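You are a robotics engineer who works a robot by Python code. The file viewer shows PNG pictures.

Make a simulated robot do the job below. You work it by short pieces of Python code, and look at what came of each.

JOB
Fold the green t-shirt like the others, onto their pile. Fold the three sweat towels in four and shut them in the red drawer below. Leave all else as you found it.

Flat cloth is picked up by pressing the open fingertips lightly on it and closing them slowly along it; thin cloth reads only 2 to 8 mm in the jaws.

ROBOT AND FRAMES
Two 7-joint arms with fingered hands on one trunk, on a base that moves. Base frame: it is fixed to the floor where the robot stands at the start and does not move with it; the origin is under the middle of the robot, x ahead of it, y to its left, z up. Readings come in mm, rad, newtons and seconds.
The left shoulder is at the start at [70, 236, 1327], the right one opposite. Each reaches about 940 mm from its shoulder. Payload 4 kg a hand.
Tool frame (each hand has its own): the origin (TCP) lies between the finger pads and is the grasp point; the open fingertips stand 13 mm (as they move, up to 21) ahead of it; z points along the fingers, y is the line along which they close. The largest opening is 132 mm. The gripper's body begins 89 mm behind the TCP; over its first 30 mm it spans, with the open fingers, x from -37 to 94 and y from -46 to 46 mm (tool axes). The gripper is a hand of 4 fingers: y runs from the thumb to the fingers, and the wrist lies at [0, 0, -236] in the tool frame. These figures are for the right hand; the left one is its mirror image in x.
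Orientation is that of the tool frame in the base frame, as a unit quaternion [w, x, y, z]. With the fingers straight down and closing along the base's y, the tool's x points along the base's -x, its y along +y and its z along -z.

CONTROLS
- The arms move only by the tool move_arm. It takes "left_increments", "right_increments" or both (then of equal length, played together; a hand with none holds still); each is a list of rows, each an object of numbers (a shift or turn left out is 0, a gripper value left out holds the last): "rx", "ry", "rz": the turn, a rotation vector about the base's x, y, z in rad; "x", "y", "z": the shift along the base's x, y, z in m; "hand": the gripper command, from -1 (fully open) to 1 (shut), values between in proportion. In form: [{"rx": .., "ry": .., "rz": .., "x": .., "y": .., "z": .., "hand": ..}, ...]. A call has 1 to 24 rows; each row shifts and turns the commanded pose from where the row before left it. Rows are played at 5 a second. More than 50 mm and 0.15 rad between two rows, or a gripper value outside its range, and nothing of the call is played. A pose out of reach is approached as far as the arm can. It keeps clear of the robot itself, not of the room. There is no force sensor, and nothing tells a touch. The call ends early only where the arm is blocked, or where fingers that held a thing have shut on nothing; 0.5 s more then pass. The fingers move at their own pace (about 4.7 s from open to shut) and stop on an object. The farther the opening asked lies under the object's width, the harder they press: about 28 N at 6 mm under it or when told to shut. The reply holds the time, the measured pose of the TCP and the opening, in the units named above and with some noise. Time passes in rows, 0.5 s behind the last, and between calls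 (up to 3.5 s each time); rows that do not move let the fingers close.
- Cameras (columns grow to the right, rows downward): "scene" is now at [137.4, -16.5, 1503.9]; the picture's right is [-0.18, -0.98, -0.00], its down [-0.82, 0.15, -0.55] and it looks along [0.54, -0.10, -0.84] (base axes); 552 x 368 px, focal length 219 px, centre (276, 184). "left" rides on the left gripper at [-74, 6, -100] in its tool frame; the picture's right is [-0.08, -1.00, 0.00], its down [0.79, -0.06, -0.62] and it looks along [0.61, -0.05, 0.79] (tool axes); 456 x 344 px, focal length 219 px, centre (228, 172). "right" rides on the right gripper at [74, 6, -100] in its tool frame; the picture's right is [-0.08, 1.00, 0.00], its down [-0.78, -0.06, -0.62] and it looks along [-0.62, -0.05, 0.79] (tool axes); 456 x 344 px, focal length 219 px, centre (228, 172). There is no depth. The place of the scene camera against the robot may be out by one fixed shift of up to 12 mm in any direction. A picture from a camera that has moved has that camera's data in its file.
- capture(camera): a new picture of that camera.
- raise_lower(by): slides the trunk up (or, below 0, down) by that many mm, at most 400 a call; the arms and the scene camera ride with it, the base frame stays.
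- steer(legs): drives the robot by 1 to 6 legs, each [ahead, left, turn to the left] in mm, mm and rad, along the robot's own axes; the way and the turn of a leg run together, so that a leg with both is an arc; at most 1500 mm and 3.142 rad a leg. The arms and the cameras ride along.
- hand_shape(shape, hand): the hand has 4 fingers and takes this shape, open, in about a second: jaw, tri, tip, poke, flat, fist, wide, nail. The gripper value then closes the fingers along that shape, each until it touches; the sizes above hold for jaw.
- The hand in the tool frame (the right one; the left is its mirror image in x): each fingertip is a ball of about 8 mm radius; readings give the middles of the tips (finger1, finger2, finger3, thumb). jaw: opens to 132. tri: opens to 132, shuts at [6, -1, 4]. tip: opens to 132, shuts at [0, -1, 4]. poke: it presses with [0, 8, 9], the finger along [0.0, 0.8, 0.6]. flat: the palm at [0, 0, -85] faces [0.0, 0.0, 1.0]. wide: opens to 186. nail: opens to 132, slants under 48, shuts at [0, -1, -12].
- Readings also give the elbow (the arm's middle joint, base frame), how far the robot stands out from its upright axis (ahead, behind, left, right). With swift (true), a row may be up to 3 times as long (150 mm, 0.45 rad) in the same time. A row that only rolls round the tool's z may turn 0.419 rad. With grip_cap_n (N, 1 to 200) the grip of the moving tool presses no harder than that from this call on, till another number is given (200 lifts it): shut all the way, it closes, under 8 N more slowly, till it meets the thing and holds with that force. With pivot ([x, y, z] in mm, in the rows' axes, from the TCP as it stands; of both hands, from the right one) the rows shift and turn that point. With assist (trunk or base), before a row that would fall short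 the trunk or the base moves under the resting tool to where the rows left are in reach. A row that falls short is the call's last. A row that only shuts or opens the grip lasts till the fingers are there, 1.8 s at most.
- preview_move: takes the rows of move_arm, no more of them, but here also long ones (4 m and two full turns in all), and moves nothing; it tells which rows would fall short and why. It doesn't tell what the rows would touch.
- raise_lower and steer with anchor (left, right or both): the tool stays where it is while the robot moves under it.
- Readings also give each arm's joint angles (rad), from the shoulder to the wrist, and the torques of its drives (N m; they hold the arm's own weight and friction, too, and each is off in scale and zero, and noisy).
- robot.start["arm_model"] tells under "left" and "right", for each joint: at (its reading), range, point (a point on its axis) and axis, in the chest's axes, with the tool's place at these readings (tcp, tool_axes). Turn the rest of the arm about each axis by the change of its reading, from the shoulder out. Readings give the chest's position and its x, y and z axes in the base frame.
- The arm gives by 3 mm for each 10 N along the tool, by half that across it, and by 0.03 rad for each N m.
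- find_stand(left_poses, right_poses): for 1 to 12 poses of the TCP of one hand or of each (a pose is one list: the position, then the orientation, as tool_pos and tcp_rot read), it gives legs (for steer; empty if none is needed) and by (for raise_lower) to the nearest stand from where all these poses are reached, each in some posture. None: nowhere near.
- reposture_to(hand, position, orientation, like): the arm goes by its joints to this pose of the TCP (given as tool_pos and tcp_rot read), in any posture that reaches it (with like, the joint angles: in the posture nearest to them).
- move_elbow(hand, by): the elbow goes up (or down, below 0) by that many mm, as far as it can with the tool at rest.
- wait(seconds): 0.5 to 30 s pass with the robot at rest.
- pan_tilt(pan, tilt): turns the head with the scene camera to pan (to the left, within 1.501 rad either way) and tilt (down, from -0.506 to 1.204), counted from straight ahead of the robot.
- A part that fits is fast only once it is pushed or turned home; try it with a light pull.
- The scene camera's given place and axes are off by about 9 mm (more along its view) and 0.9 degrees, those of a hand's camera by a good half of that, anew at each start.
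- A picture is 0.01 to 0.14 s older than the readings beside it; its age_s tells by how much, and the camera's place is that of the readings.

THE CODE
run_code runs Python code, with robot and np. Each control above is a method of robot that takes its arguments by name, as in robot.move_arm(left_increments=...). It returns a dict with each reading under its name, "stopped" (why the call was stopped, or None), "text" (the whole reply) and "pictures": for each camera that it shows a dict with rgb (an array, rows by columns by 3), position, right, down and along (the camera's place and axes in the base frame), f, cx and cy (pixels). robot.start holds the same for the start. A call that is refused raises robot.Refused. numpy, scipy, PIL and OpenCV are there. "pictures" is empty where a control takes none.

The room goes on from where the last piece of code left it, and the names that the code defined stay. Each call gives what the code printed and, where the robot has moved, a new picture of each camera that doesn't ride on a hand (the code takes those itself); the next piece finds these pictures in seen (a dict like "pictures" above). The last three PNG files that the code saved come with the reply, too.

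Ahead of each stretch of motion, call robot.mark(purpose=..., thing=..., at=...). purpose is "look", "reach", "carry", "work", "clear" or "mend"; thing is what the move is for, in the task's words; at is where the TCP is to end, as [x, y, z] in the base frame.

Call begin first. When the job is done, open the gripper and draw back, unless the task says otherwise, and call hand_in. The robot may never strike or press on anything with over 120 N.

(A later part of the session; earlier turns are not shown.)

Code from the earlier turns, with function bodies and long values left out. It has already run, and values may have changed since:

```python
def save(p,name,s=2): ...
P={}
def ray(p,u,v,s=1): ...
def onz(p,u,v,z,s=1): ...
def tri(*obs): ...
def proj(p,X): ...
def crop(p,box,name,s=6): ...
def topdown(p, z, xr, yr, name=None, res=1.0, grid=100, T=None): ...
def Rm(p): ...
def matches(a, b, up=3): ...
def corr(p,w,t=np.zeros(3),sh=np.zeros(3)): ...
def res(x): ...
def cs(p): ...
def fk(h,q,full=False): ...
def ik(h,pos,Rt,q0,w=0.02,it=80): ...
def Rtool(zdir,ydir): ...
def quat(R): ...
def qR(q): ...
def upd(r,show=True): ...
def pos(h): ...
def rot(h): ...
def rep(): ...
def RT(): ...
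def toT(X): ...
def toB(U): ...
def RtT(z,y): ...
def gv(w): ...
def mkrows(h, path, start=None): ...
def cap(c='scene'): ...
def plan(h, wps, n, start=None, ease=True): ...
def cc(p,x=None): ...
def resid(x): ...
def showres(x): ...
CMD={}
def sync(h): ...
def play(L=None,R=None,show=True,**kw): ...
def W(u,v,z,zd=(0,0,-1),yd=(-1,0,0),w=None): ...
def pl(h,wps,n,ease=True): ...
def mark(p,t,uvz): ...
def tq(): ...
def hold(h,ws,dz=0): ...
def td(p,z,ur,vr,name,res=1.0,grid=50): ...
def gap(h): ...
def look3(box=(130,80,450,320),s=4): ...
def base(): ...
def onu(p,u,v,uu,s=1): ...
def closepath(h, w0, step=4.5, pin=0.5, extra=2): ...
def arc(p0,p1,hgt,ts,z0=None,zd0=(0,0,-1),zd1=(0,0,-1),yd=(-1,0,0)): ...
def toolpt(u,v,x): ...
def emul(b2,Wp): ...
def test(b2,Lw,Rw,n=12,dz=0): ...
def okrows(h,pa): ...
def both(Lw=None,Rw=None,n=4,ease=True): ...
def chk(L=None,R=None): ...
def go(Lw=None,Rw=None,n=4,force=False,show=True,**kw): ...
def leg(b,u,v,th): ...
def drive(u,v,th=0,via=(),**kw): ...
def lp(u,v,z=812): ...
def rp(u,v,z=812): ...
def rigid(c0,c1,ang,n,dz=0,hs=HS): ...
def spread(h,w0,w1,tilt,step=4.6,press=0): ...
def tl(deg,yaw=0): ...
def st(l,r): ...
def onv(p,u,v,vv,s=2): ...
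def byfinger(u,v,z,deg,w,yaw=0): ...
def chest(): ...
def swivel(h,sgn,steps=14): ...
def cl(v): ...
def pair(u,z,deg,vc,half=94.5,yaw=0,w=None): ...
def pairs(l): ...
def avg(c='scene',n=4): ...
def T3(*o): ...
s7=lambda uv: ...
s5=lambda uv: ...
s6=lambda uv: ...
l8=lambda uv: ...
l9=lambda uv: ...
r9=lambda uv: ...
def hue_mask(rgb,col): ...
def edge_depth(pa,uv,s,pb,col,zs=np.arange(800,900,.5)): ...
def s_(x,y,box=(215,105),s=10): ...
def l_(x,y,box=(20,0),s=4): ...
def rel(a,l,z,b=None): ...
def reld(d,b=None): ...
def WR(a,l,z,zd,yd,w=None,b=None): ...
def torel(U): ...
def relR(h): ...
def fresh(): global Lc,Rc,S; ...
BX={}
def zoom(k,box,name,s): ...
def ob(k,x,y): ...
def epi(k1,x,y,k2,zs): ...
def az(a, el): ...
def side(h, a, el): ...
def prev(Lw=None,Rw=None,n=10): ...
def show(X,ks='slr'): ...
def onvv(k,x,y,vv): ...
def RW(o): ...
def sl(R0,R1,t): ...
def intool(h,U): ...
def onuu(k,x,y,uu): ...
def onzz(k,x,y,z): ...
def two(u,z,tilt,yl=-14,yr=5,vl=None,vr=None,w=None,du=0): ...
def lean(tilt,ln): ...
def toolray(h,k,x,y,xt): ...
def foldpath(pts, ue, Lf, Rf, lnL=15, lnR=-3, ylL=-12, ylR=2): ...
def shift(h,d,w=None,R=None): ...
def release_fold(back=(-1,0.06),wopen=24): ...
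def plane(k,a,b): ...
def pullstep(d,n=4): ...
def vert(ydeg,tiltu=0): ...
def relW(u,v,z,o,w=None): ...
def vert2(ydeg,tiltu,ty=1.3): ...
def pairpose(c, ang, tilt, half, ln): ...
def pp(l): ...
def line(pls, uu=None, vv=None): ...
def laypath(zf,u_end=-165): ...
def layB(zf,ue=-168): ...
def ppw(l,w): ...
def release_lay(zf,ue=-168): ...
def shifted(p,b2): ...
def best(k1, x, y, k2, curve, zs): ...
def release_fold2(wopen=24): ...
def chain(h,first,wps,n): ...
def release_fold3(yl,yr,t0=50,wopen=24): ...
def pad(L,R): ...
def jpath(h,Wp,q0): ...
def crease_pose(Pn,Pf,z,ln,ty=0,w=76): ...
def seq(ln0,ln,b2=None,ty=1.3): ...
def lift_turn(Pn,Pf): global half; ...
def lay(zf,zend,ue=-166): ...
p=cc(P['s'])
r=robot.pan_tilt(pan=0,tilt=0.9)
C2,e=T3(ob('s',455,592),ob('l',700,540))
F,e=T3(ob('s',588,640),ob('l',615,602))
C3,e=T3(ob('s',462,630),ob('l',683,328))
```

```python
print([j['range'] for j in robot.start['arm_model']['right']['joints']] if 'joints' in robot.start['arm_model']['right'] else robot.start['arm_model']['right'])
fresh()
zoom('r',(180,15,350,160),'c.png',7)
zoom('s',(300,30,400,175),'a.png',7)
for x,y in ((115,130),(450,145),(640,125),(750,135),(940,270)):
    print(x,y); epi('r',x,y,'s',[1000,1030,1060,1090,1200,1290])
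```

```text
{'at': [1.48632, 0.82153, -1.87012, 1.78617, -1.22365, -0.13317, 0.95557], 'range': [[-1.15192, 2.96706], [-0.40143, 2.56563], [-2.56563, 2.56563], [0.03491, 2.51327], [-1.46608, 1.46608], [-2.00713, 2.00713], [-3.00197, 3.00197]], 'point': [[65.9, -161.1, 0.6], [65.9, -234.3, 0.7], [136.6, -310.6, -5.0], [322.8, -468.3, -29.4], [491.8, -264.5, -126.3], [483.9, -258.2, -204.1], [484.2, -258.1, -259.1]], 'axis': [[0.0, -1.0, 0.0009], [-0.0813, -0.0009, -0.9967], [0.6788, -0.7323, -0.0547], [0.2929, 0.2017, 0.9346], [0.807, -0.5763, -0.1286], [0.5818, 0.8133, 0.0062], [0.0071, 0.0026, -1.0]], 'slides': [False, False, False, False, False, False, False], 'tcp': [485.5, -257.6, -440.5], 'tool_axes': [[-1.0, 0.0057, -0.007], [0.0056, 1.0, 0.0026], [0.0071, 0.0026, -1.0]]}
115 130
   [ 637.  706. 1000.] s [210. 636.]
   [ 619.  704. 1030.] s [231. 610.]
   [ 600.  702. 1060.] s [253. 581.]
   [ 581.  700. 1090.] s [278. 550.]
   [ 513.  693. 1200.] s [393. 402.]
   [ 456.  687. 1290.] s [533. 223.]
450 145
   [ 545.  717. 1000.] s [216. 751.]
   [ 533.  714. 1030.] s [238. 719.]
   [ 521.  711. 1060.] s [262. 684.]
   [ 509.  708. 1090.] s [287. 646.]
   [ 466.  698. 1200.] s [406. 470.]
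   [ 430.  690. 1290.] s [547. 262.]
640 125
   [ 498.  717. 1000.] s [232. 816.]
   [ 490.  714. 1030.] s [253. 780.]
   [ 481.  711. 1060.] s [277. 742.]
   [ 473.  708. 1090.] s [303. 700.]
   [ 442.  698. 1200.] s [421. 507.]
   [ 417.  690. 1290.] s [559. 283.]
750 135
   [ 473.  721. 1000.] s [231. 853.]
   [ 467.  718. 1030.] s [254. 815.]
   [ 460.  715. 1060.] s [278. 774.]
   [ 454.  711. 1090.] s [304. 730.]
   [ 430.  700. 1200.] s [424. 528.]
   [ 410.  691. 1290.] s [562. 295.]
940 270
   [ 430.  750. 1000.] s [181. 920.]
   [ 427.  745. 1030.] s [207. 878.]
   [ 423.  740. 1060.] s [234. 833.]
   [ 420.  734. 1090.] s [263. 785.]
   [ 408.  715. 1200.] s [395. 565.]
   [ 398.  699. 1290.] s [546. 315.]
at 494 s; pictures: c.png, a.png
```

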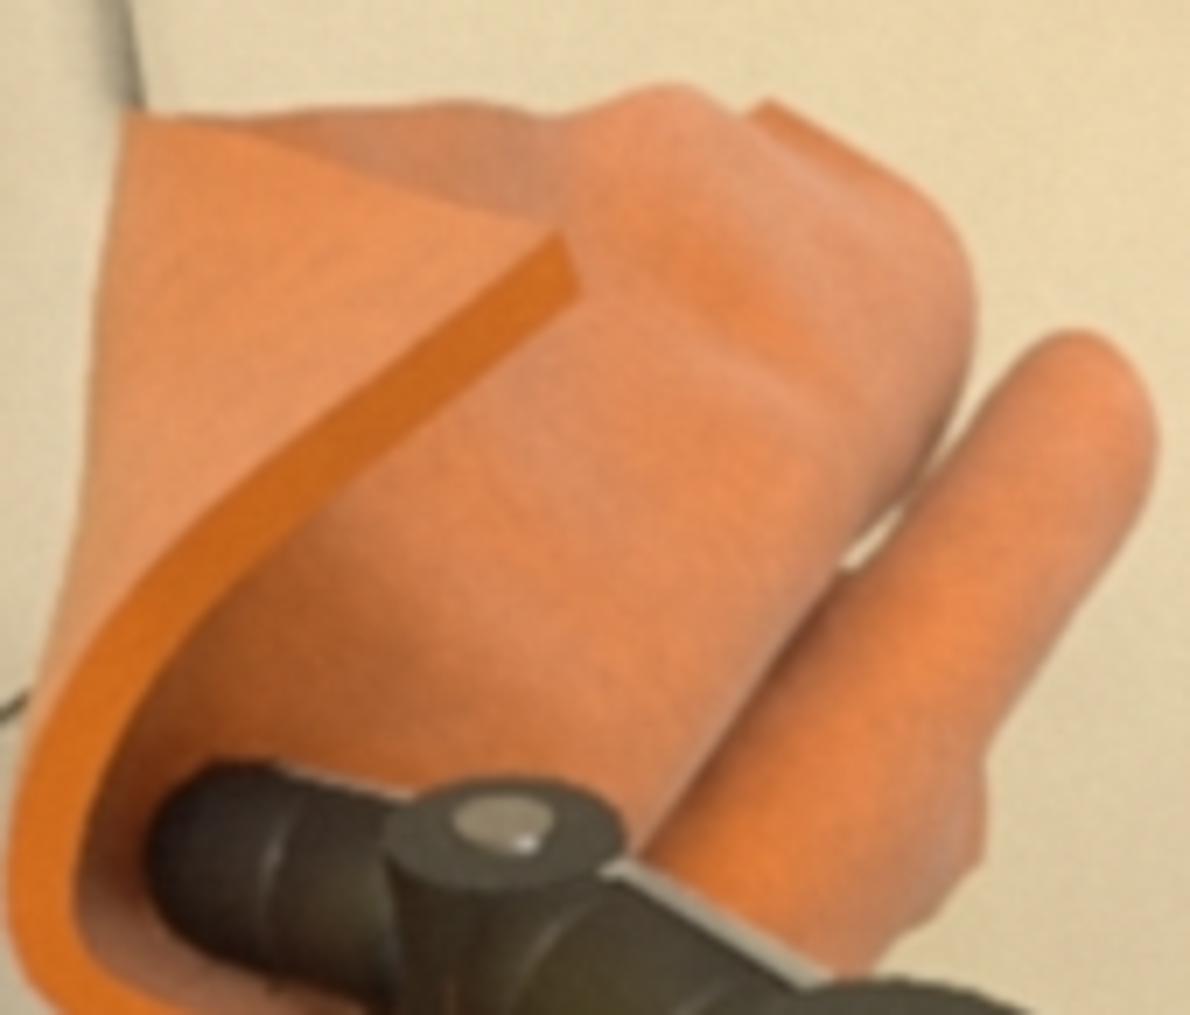

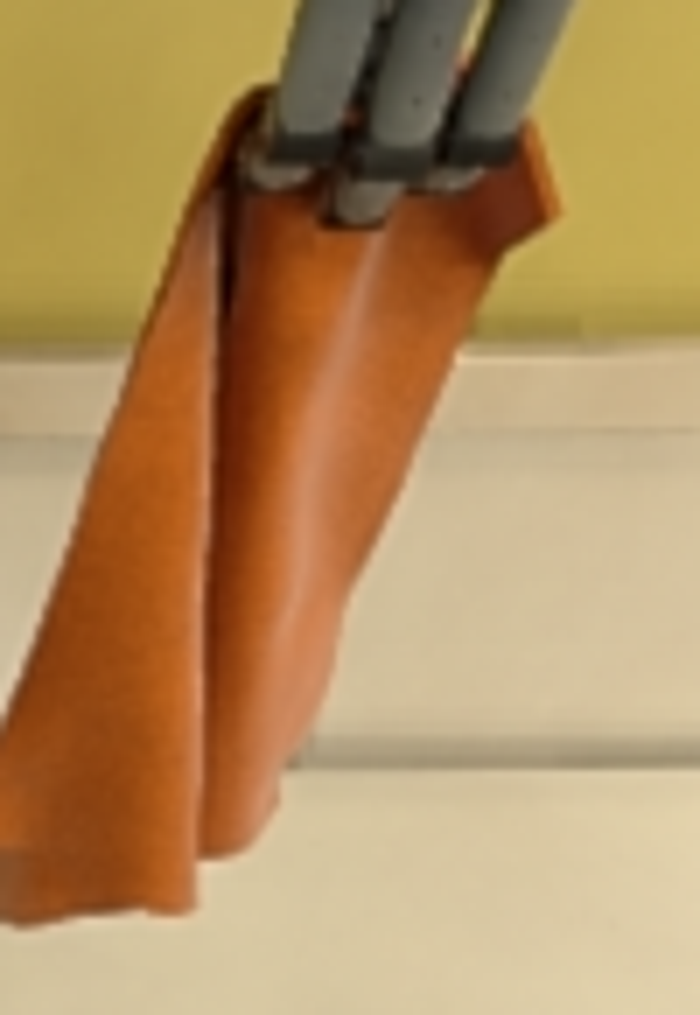

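```python
Rh=W(370,790,1280,(0.2,-0.08,-0.97),az(314,0))
Lp=W(310,1005,1050,**side('left',-72,20),w=46)
jpath('right',Rh,np.array([2.3,0.5,-2.0,1.7,-1.3,0.6,-2.7]))
r=prev([Lp],[Rh],20)
```

```text
q [ 2.57  0.22 -2.28  1.63 -1.14  0.72 -2.64] 0.0 0.0
  tcp [ 433.  757. 1322.] z [ 0.43 -0.03 -0.9 ] elbow [  95.  565. 1574.] wrist [ 333.  764. 1536.]
  tcp [ 423.  767. 1315.] z [ 0.39 -0.03 -0.92] elbow [  93.  575. 1580.] wrist [ 331.  774. 1532.]
  tcp [ 413.  774. 1307.] z [ 0.36 -0.03 -0.93] elbow [  90.  584. 1585.] wrist [ 329.  782. 1528.]
  tcp [ 403.  780. 1300.] z [ 0.32 -0.04 -0.95] elbow [  87.  594. 1591.] wrist [ 328.  790. 1524.]
  tcp [ 392.  785. 1293.] z [ 0.28 -0.05 -0.96] elbow [  84.  603. 1596.] wrist [ 326.  797. 1519.]
  tcp [ 381.  788. 1286.] z [ 0.24 -0.07 -0.97] elbow [  81.  613. 1601.] wrist [ 324.  804. 1515.]
  tcp [ 370.  790. 1280.] z [ 0.2  -0.08 -0.98] elbow [  77.  622. 1605.] wrist [ 322.  809. 1511.]
21 ['every row is in reach']
at 497 s; pictures: scene
```

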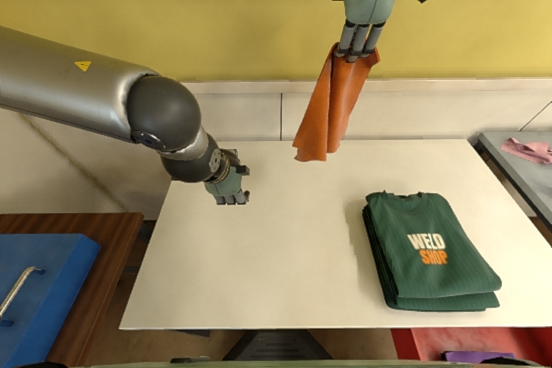

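```python
mark('reach','corner of the orange sweat towel',(350,850,1020))
go([Lp],[Rh],20)
print('gap',gap('right'))
fresh()
zoom('l',(80,0,400,300),'b.png',3)
zoom('s',(230,30,400,230),'a.png',5)
zoom('r',(100,0,400,260),'c.png',3)
```

```text
t 502.5 stop None base [496.4, 524.6, -0.103] chest z 1326.2
  left uvz [ 309.6 1004.6 1050.6] w 45.6 z [ 0.29 -0.89 -0.34] y [-0.95 -0.31 -0.  ] q [ 1.39  1.19 -1.9   2.05 -0.06  0.31 -0.45]
  right uvz [ 368.5  790.6 1280.8] w 0.0 z [ 0.19 -0.08 -0.98] y [ 0.67 -0.72  0.19] q [ 2.57  0.23 -2.26  1.64 -1.16  0.72 -2.64]
  err {'left': [-0.4, -0.4, 0.6], 'right': [-1.5, 0.6, 0.8]}
gap 18.4
at 503 s; pictures: scene, b.png, a.png, c.png
```

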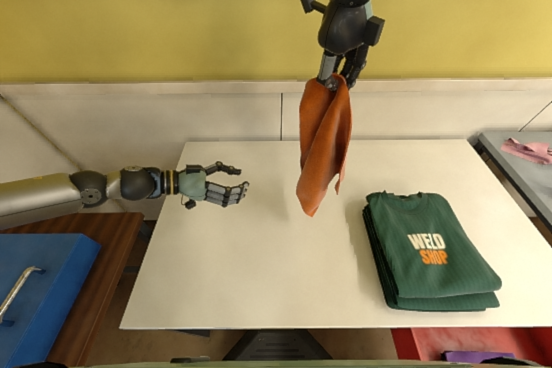

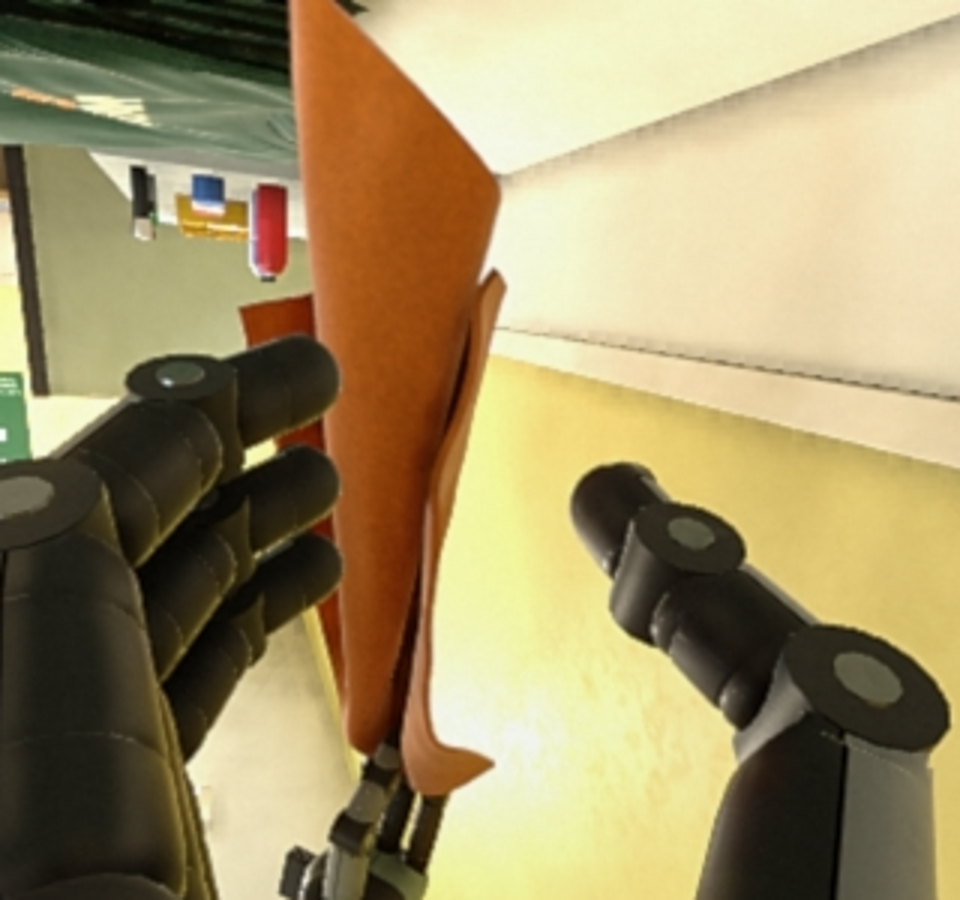

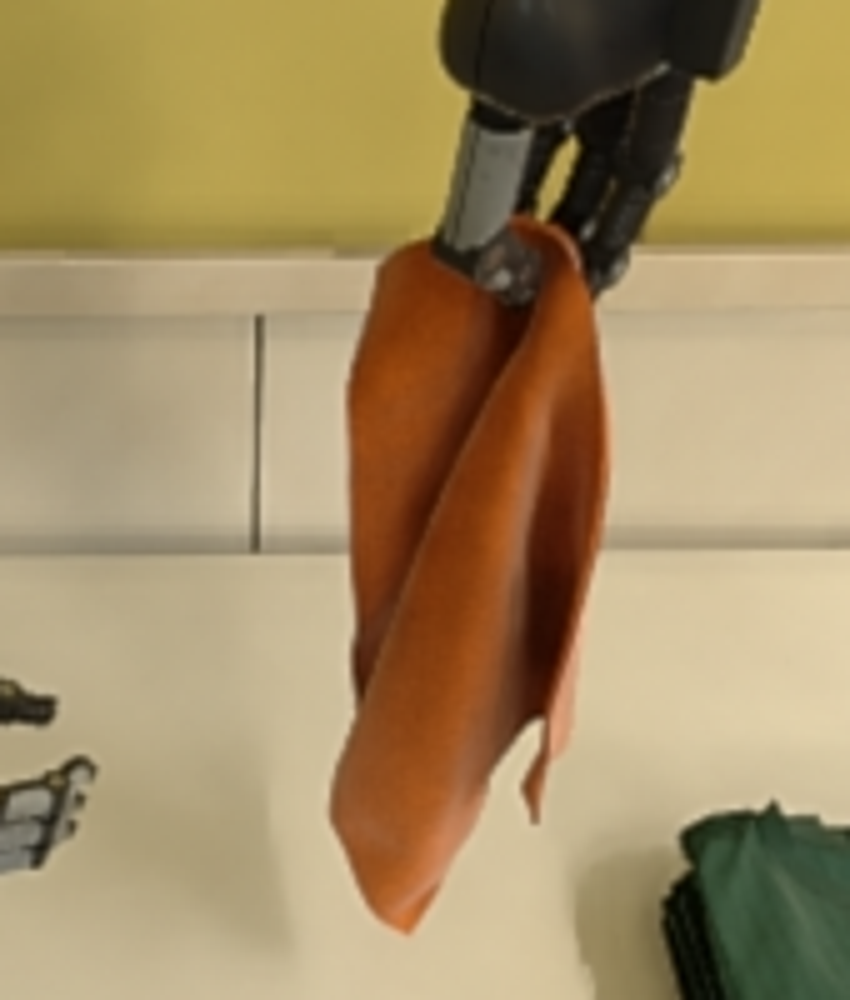

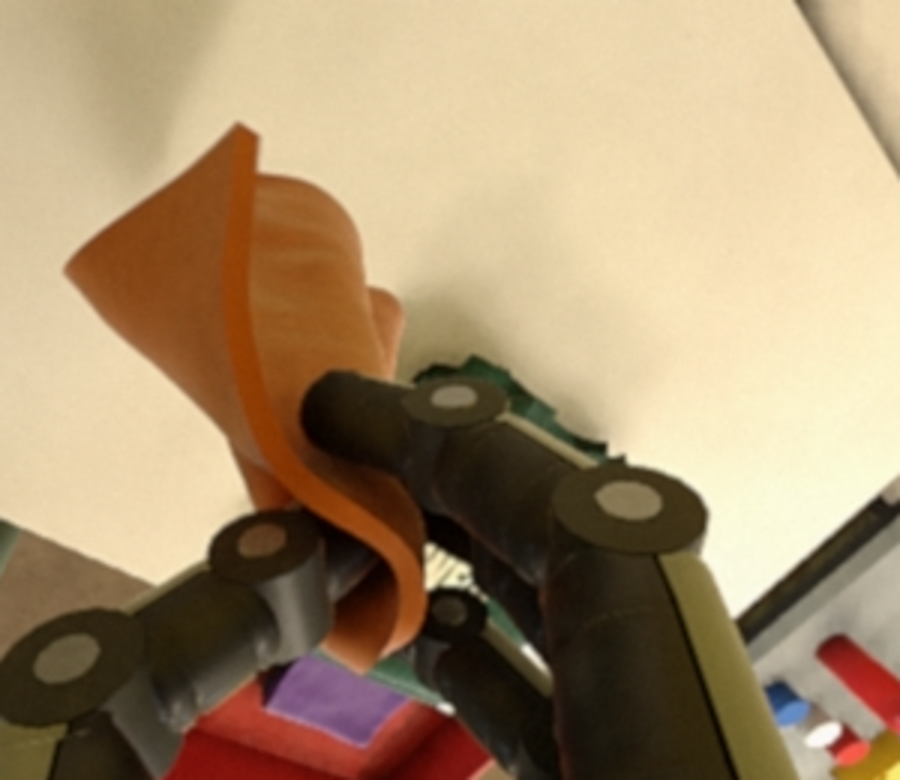

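```python
fresh()
zoom('l',(150,0,310,220),'b.png',5)
zoom('s',(280,100,370,225),'a.png',8)
zoom('r',(110,30,260,180),'c.png',6)
for x,y in ((478,450),(478,310)):
    print(x,y); 
    p,a,b,_=ob('l',x,y); o_,d_=ray(p,a,b)
    for t in range(200,380,20):
        X=o_+t*d_; print(toT(X).round(0),end=''); show(X,'sr')
```

```text
478 450
[ 344.  934. 1004.]   s [-98. 660.]   r [-96.  30.]
[ 351.  916. 1003.]   s [-48. 645.]   r [ 3. 58.]
[ 359.  898. 1002.]   s [  2. 629.]   r [97. 84.]
[ 367.  879. 1001.]   s [ 50. 614.]   r [188. 110.]
[ 375.  861. 1000.]   s [ 98. 599.]   r [275. 134.]
[ 383.  842. 1000.]   s [145. 585.]   r [358. 157.]
[390. 824. 999.]   s [192. 571.]   r [438. 179.]
[398. 806. 998.]   s [237. 556.]   r [514. 201.]
[406. 787. 997.]   s [282. 543.]   r [588. 221.]
478 310
[341. 935. 983.]   s [-99. 701.]   r [-78.  38.]
[348. 917. 980.]   s [-50. 689.]   r [16. 65.]
[356. 899. 977.]   s [ -2. 678.]   r [105.  90.]
[363. 881. 974.]   s [ 45. 667.]   r [190. 114.]
[371. 862. 971.]   s [ 91. 656.]   r [271. 136.]
[378. 844. 968.]   s [136. 645.]   r [347. 158.]
[386. 826. 965.]   s [180. 635.]   r [420. 178.]
[393. 807. 962.]   s [224. 624.]   r [490. 198.]
[401. 789. 959.]   s [266. 614.]   r [557. 217.]
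at 505 s; pictures: b.png, a.png, c.png
```

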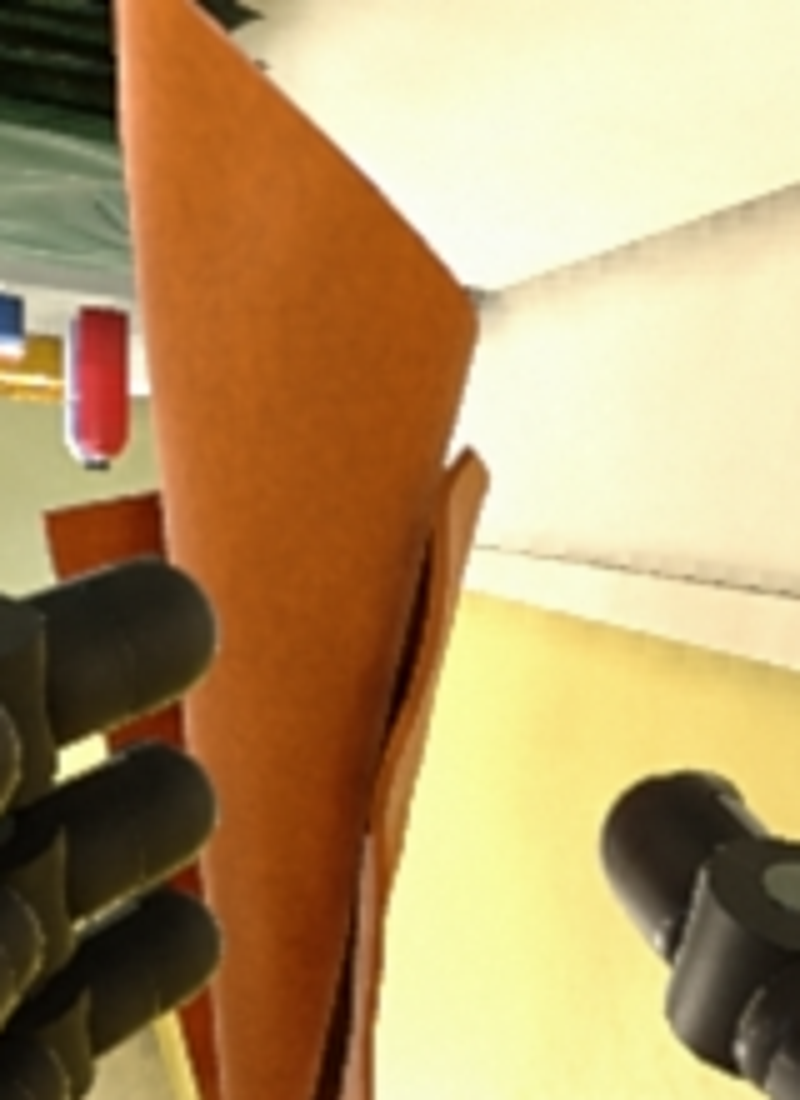

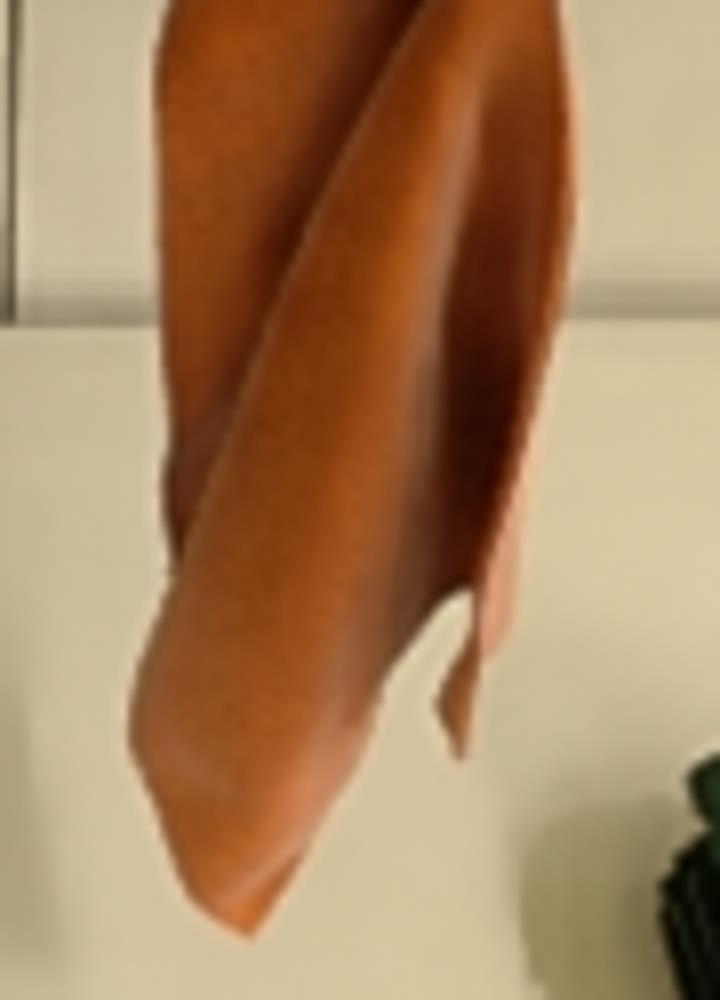

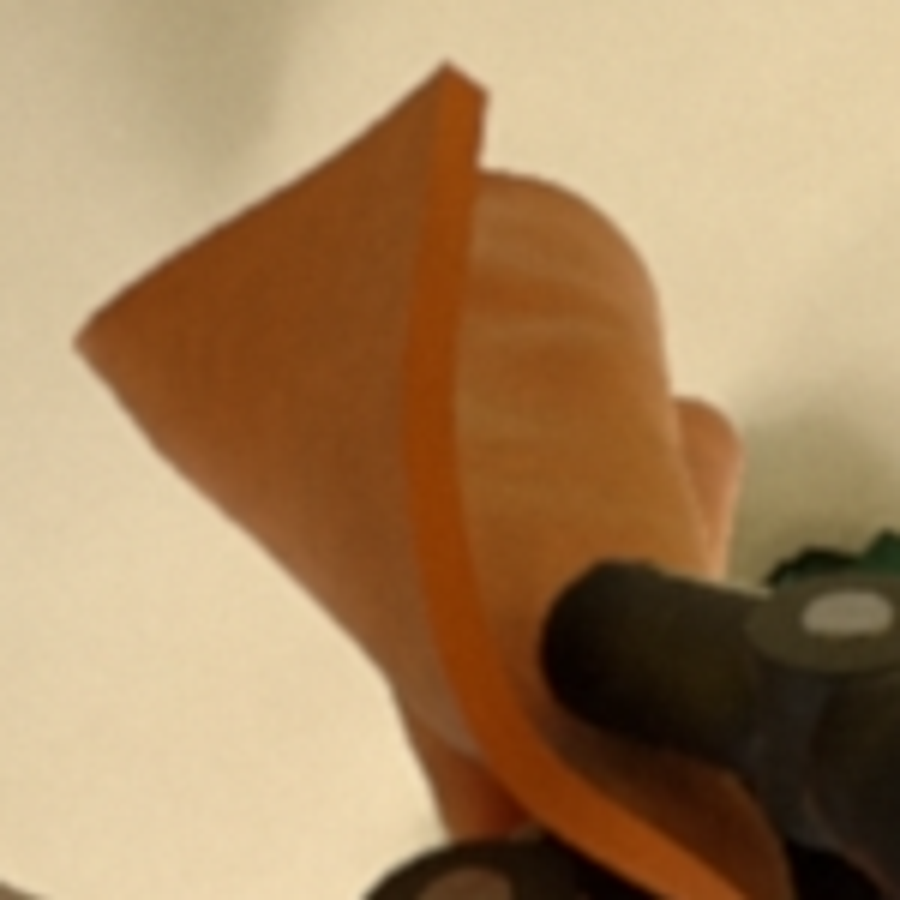

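```python
fe=[(170,577),(165,500),(170,430),(160,300),(158,80),(175,0)]
for x,y in ((476,455),(455,520),(440,600),(420,690),(385,790),(368,880),(365,1000)): print('flap',best('l',x,y,'s',fe,(200,450)))
lo=[(130,730),(145,640),(185,550),(240,400),(300,250),(400,30)]
for x,y in ((478,310),(455,430),(430,520),(408,640),(385,750),(355,880),(330,1030)): print('lobe',best('l',x,y,'s',lo,(200,450)))
for x,y in ((480,170),(560,185),(630,240),(660,300),(672,400)): print('hem',[onzz('r',x,y,z) for z in (1000,1030)])
print('C2',T3(ob('s',460,758),ob('l',45,515)))
for x,y in ((490,480),(462,600),(425,760),(385,930)): print('far silhouette',best('l',x,y,'r',[(480,170),(560,185),(630,240),(660,300),(672,400),(710,540)],(200,450)))
```

```text
flap (array([ 386.,  833., 1000.]), np.float64(1.0))
flap (array([ 381.,  835., 1017.]), np.float64(1.0))
flap (array([ 378.,  838., 1038.]), np.float64(0.7))
flap (array([ 373.,  841., 1062.]), np.float64(0.3))
flap (array([ 365.,  843., 1089.]), np.float64(0.8))
flap (array([ 361.,  845., 1115.]), np.float64(2.2))
flap (array([ 361.,  850., 1149.]), np.float64(0.9))
lobe (array([380., 840., 967.]), np.float64(0.7))
lobe (array([379., 836., 995.]), np.float64(0.9))
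lobe (array([ 375.,  833., 1018.]), np.float64(0.3))
lobe (array([ 373.,  828., 1050.]), np.float64(0.9))
lobe (array([ 371.,  823., 1083.]), np.float64(1.9))
lobe (array([ 366.,  819., 1124.]), np.float64(2.0))
lobe (array([ 365.,  809., 1180.]), np.float64(0.2))
hem [array([ 399.,  817., 1000.]), array([ 400.,  819., 1030.])]
hem [array([ 409.,  799., 1000.]), array([ 409.,  803., 1030.])]
hem [array([ 409.,  776., 1000.]), array([ 410.,  782., 1030.])]
hem [array([ 402.,  760., 1000.]), array([ 403.,  767., 1030.])]
hem [array([ 383.,  741., 1000.]), array([ 385.,  750., 1030.])]
C2 (array([ 282.,  746., 1027.]), [1.2, 1.2])
far silhouette (array([ 409.,  793., 1005.]), np.float64(0.3))
far silhouette (array([ 408.,  782., 1043.]), np.float64(0.9))
far silhouette (array([ 401.,  779., 1096.]), np.float64(1.9))
far silhouette (array([ 391.,  781., 1158.]), np.float64(1.3))
at 505 s; pictures: none, as the robot has not moved
```

```python
so=side('left',-62,10); zA=az(-62,0); yA=np.array(so['yd'])
def onedge(E,depth,far,w): return W(*(np.array(E,float)+zA*depth-yA*far),**so,w=w)
E1=(361,846,1125)
P0=onedge(E1,-45,7,28)
go([P0],None,8)
fresh()
zoom('l',(120,0,340,300),'b.png',3)
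zoom('s',(230,60,380,230),'a.png',6)
for E in (E1,(373,841,1062),(386,833,1000)): show(toB(E),'sl')
P1=onedge(E1,14,7,28)
for d in ([0,22,5],[23,22,5],[-23,22,5],[0,-24,4]): show(P1[0]+P1[1]@np.array(d),'sl')
```

```text
t 506.8 stop None base [496.4, 524.6, -0.103] chest z 1325.5
  left uvz [ 345.2  887.4 1126.3] w 28.6 z [ 0.46 -0.87 -0.17] y [-0.88 -0.47 -0.  ] q [ 1.35  0.94 -1.82  2.12  0.16 -0.11 -0.32]
  right uvz [ 368.5  790.1 1280.8] w 0.0 z [ 0.2  -0.08 -0.98] y [ 0.67 -0.72  0.19] q [ 2.57  0.23 -2.26  1.64 -1.16  0.72 -2.64]
  err {'left': [-0.8, -1.6, 1.3]}
   s [425. 525.]   l [308. 418.]
   s [423. 607.]   l [367. 134.]
   s [427. 672.]   l [ 440. -231.]
   s [482. 534.]   l [256. 386.]
   s [497. 490.]   l [254. 456.]
   s [468. 575.]   l [257. 305.]
   s [422. 470.]   l [422. 401.]
at 507 s; pictures: scene, b.png, a.png
```

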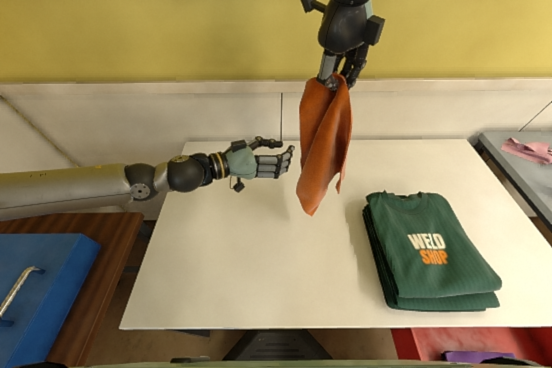

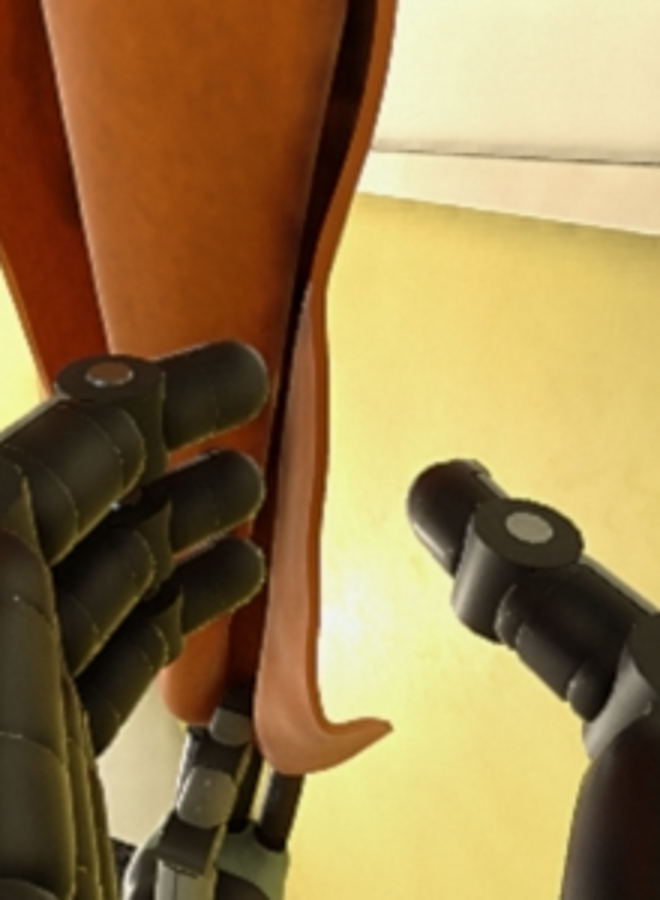

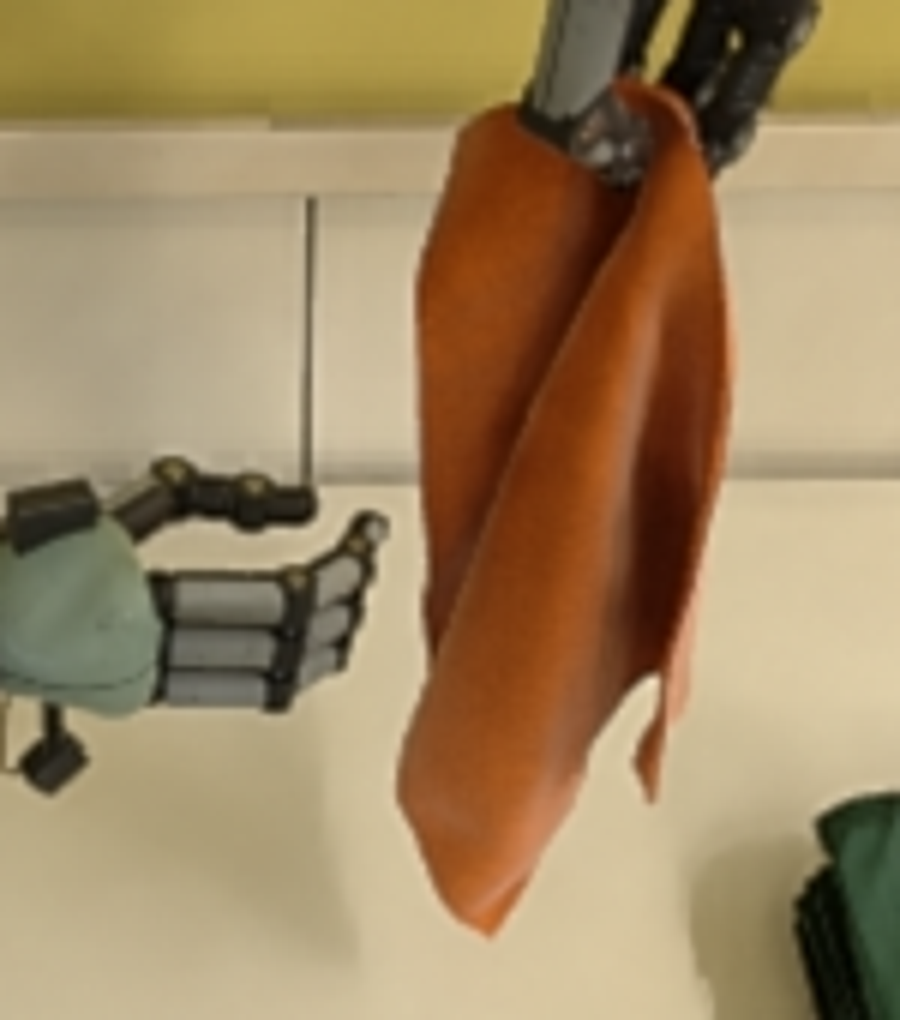

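```python
P1=onedge(E1,13,11,28); P2=onedge((369,843,1085),19,16,28); P3=onedge((381,835,1025),21,16,28)
go([P1],None,5,show=False)
go([P2,P3],None,8)
fresh()
zoom('l',(120,0,340,300),'b.png',3)
zoom('s',(230,60,380,230),'a.png',6)
```

```text
t 511.2 stop None base [496.4, 524.6, -0.103] chest z 1325.9
  left uvz [ 404.   823.7 1024.9] w 28.6 z [ 0.46 -0.87 -0.17] y [-0.88 -0.47  0.  ] q [ 1.19  0.62 -1.85  1.72  0.29 -0.02 -0.38]
  right uvz [ 368.3  789.9 1280.7] w 0.0 z [ 0.2  -0.08 -0.98] y [ 0.67 -0.72  0.19] q [ 2.57  0.23 -2.26  1.64 -1.16  0.72 -2.64]
  err {'left': [-0.9, -0.2, -0.1]}
at 511 s; pictures: scene, b.png, a.png
```

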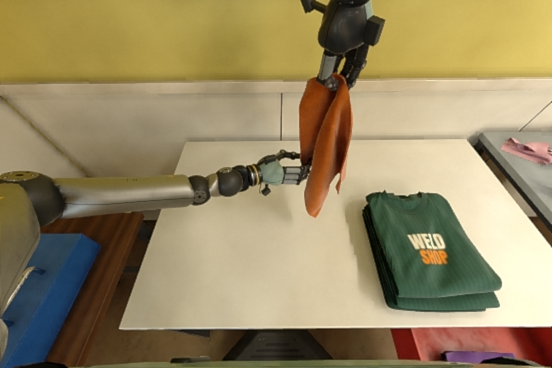

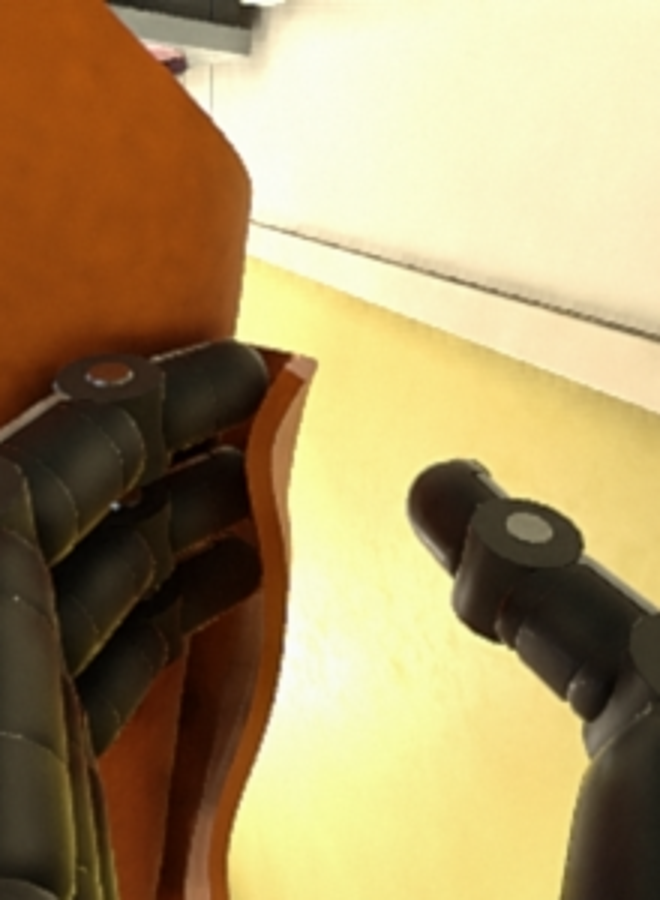

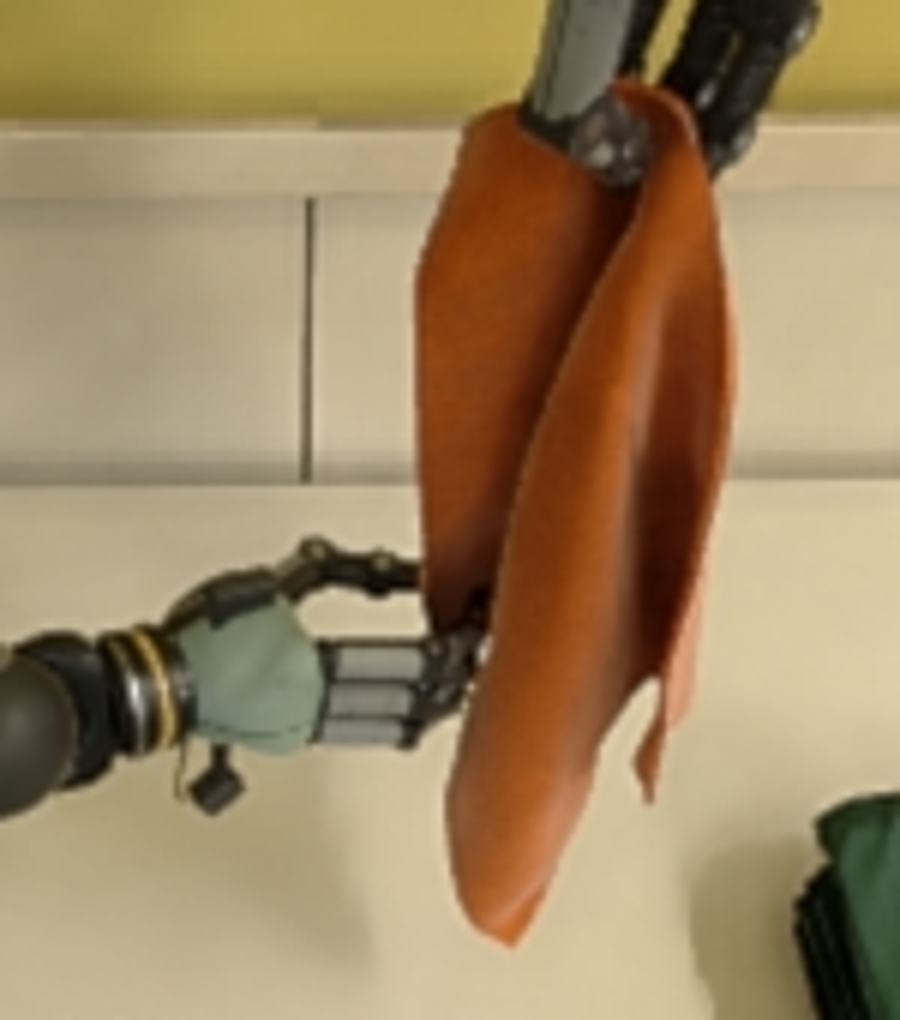

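```python
fe=[(432,680),(428,630),(423,560),(420,450),(417,300)]
for x,y in ((303,358),(262,430),(262,500),(275,580),(262,680)):
    U,e=best('l',x,y,'s',fe,(50,250)); print((x,y),U,e,intool('left',U))
```

```text
(303, 358) [393. 829. 994.] 1.0 [-32.   7.  -4.]
(262, 430) [ 386.  830. 1005.] 0.7 [-22.  13. -10.]
(262, 500) [ 385.  832. 1016.] 0.7 [-12.  13. -14.]
(275, 580) [ 387.  835. 1031.] 0.7 [  3.  10. -19.]
(262, 680) [ 385.  837. 1051.] 0.8 [ 22.  11. -25.]
at 511 s; pictures: none, as the robot has not moved
```

```python
mark('work','corner of the orange sweat towel',toT(CMD['left'][0]))
cp=closepath('left',28,pin=-0.45); d=CMD['left'][1]@np.array([-2,0,2])
play([(p+d,R,w) for p,R,w in cp],None)
print('gap',gap('left'),gap('right'))
fresh()
zoom('l',(120,0,340,300),'b.png',3)
zoom('s',(230,60,380,230),'a.png',6)
```

```text
t 514.2 stop None base [496.4, 524.6, -0.103] chest z 1325.9
  left uvz [ 396.3  816.9 1023.6] w 0.0 z [ 0.46 -0.87 -0.17] y [-0.88 -0.47  0.  ] q [ 1.18  0.62 -1.85  1.73  0.29 -0.04 -0.39]
  right uvz [ 368.4  789.8 1280.6] w 0.0 z [ 0.2  -0.08 -0.98] y [ 0.67 -0.72  0.19] q [ 2.57  0.23 -2.26  1.64 -1.16  0.72 -2.64]
  err {'left': [-0.3, -0.7, 0.9]}
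gap 19.0 18.4
at 515 s; pictures: scene, b.png, a.png
```

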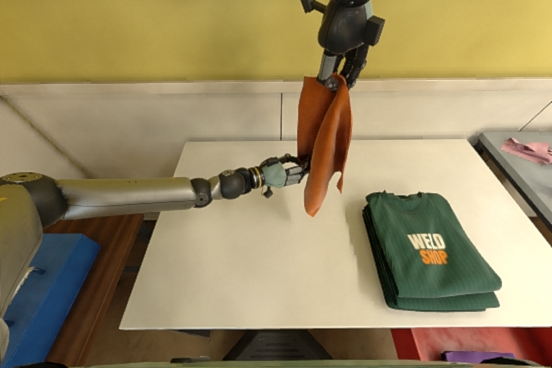

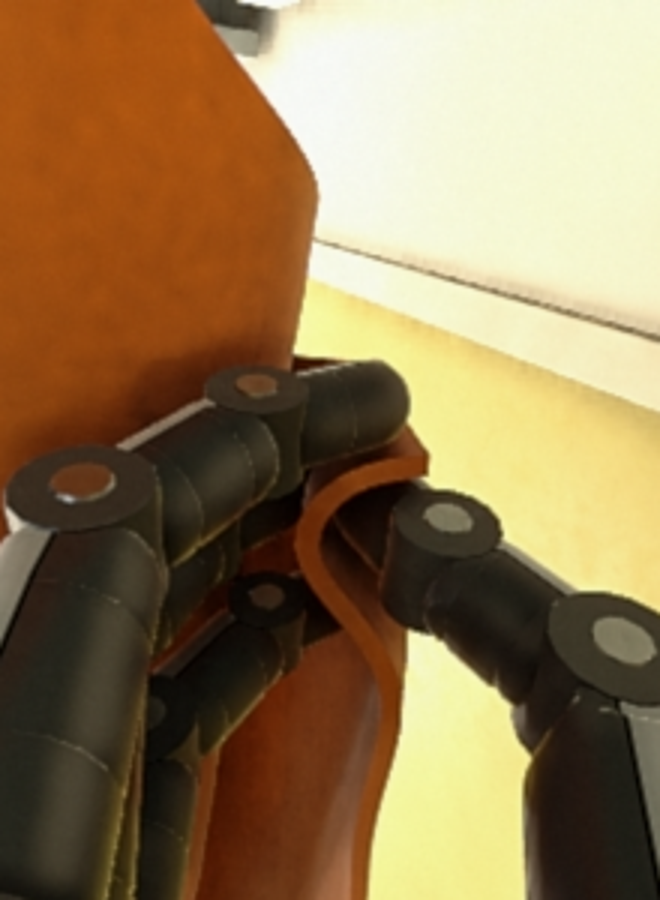

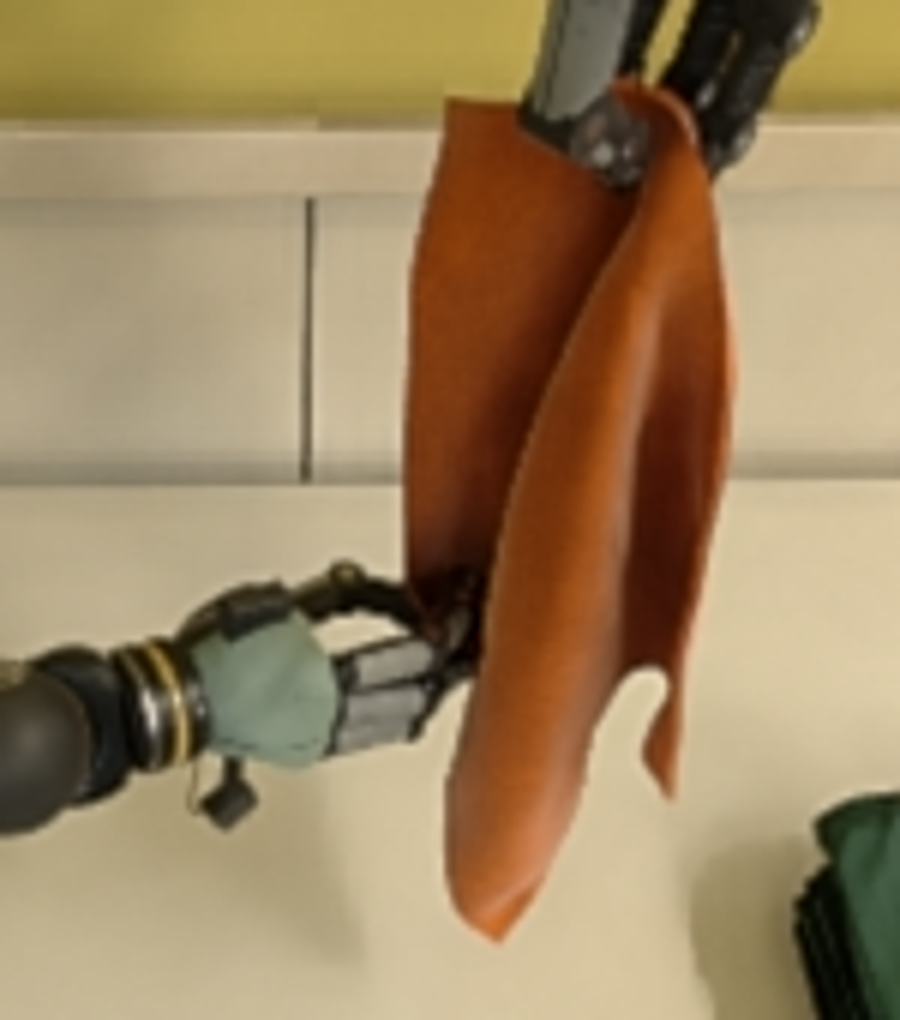

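```python
La=W(400,880,1130,az(-60,42),az(-160,0)); Lb=W(400,900,1275,(0.22,-0.22,-0.95),az(183,0))
Ra=W(375,725,1235,(0.2,0.08,-0.97),az(295,0)); Rb=W(385,712,1135,(0.22,0.25,-0.94),az(268,0))
L,R=both([La,Lb],[Ra,Rb],13)
print([round(float(np.linalg.norm(a[0]-b[0]))) for a,b in zip(L,R)])
print(chk(L,R))
```

```text
[250, 237, 224, 212, 201, 190, 180, 176, 181, 191, 206, 221, 235]
True
at 515 s; pictures: scene
```

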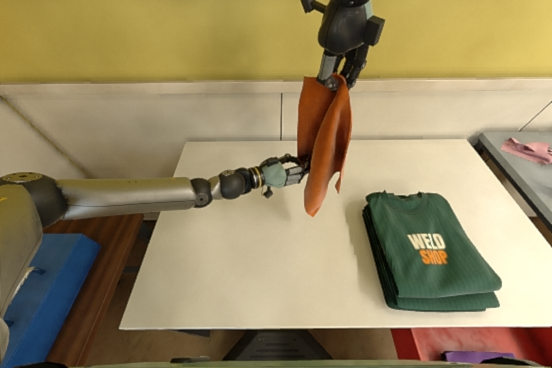

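```python
mark('work','orange sweat towel',(400,900,1275))
play(L,R)
print('gap',gap('left'),gap('right'))
look3((200,20,440,260),4)
```

```text
t 518.8 stop None base [496.4, 524.6, -0.103] chest z 1326.9
  left uvz [ 399.9  898.7 1275.3] w 0.0 z [ 0.22 -0.22 -0.95] y [-0.97 -0.1  -0.21] q [ 2.27  0.23 -1.87  1.45 -1.2   0.55 -0.18]
  right uvz [ 385.1  711.3 1135.1] w 0.0 z [ 0.22  0.25 -0.94] y [ 0.02 -0.97 -0.26] q [ 2.23  0.78 -2.18  1.86 -0.98  0.33 -2.01]
  err {'left': [-0.1, -1.3, 0.3], 'right': [0.1, -0.7, 0.1]}
gap 17.9 18.4
at 519 s; pictures: scene, a.png, b.png
```

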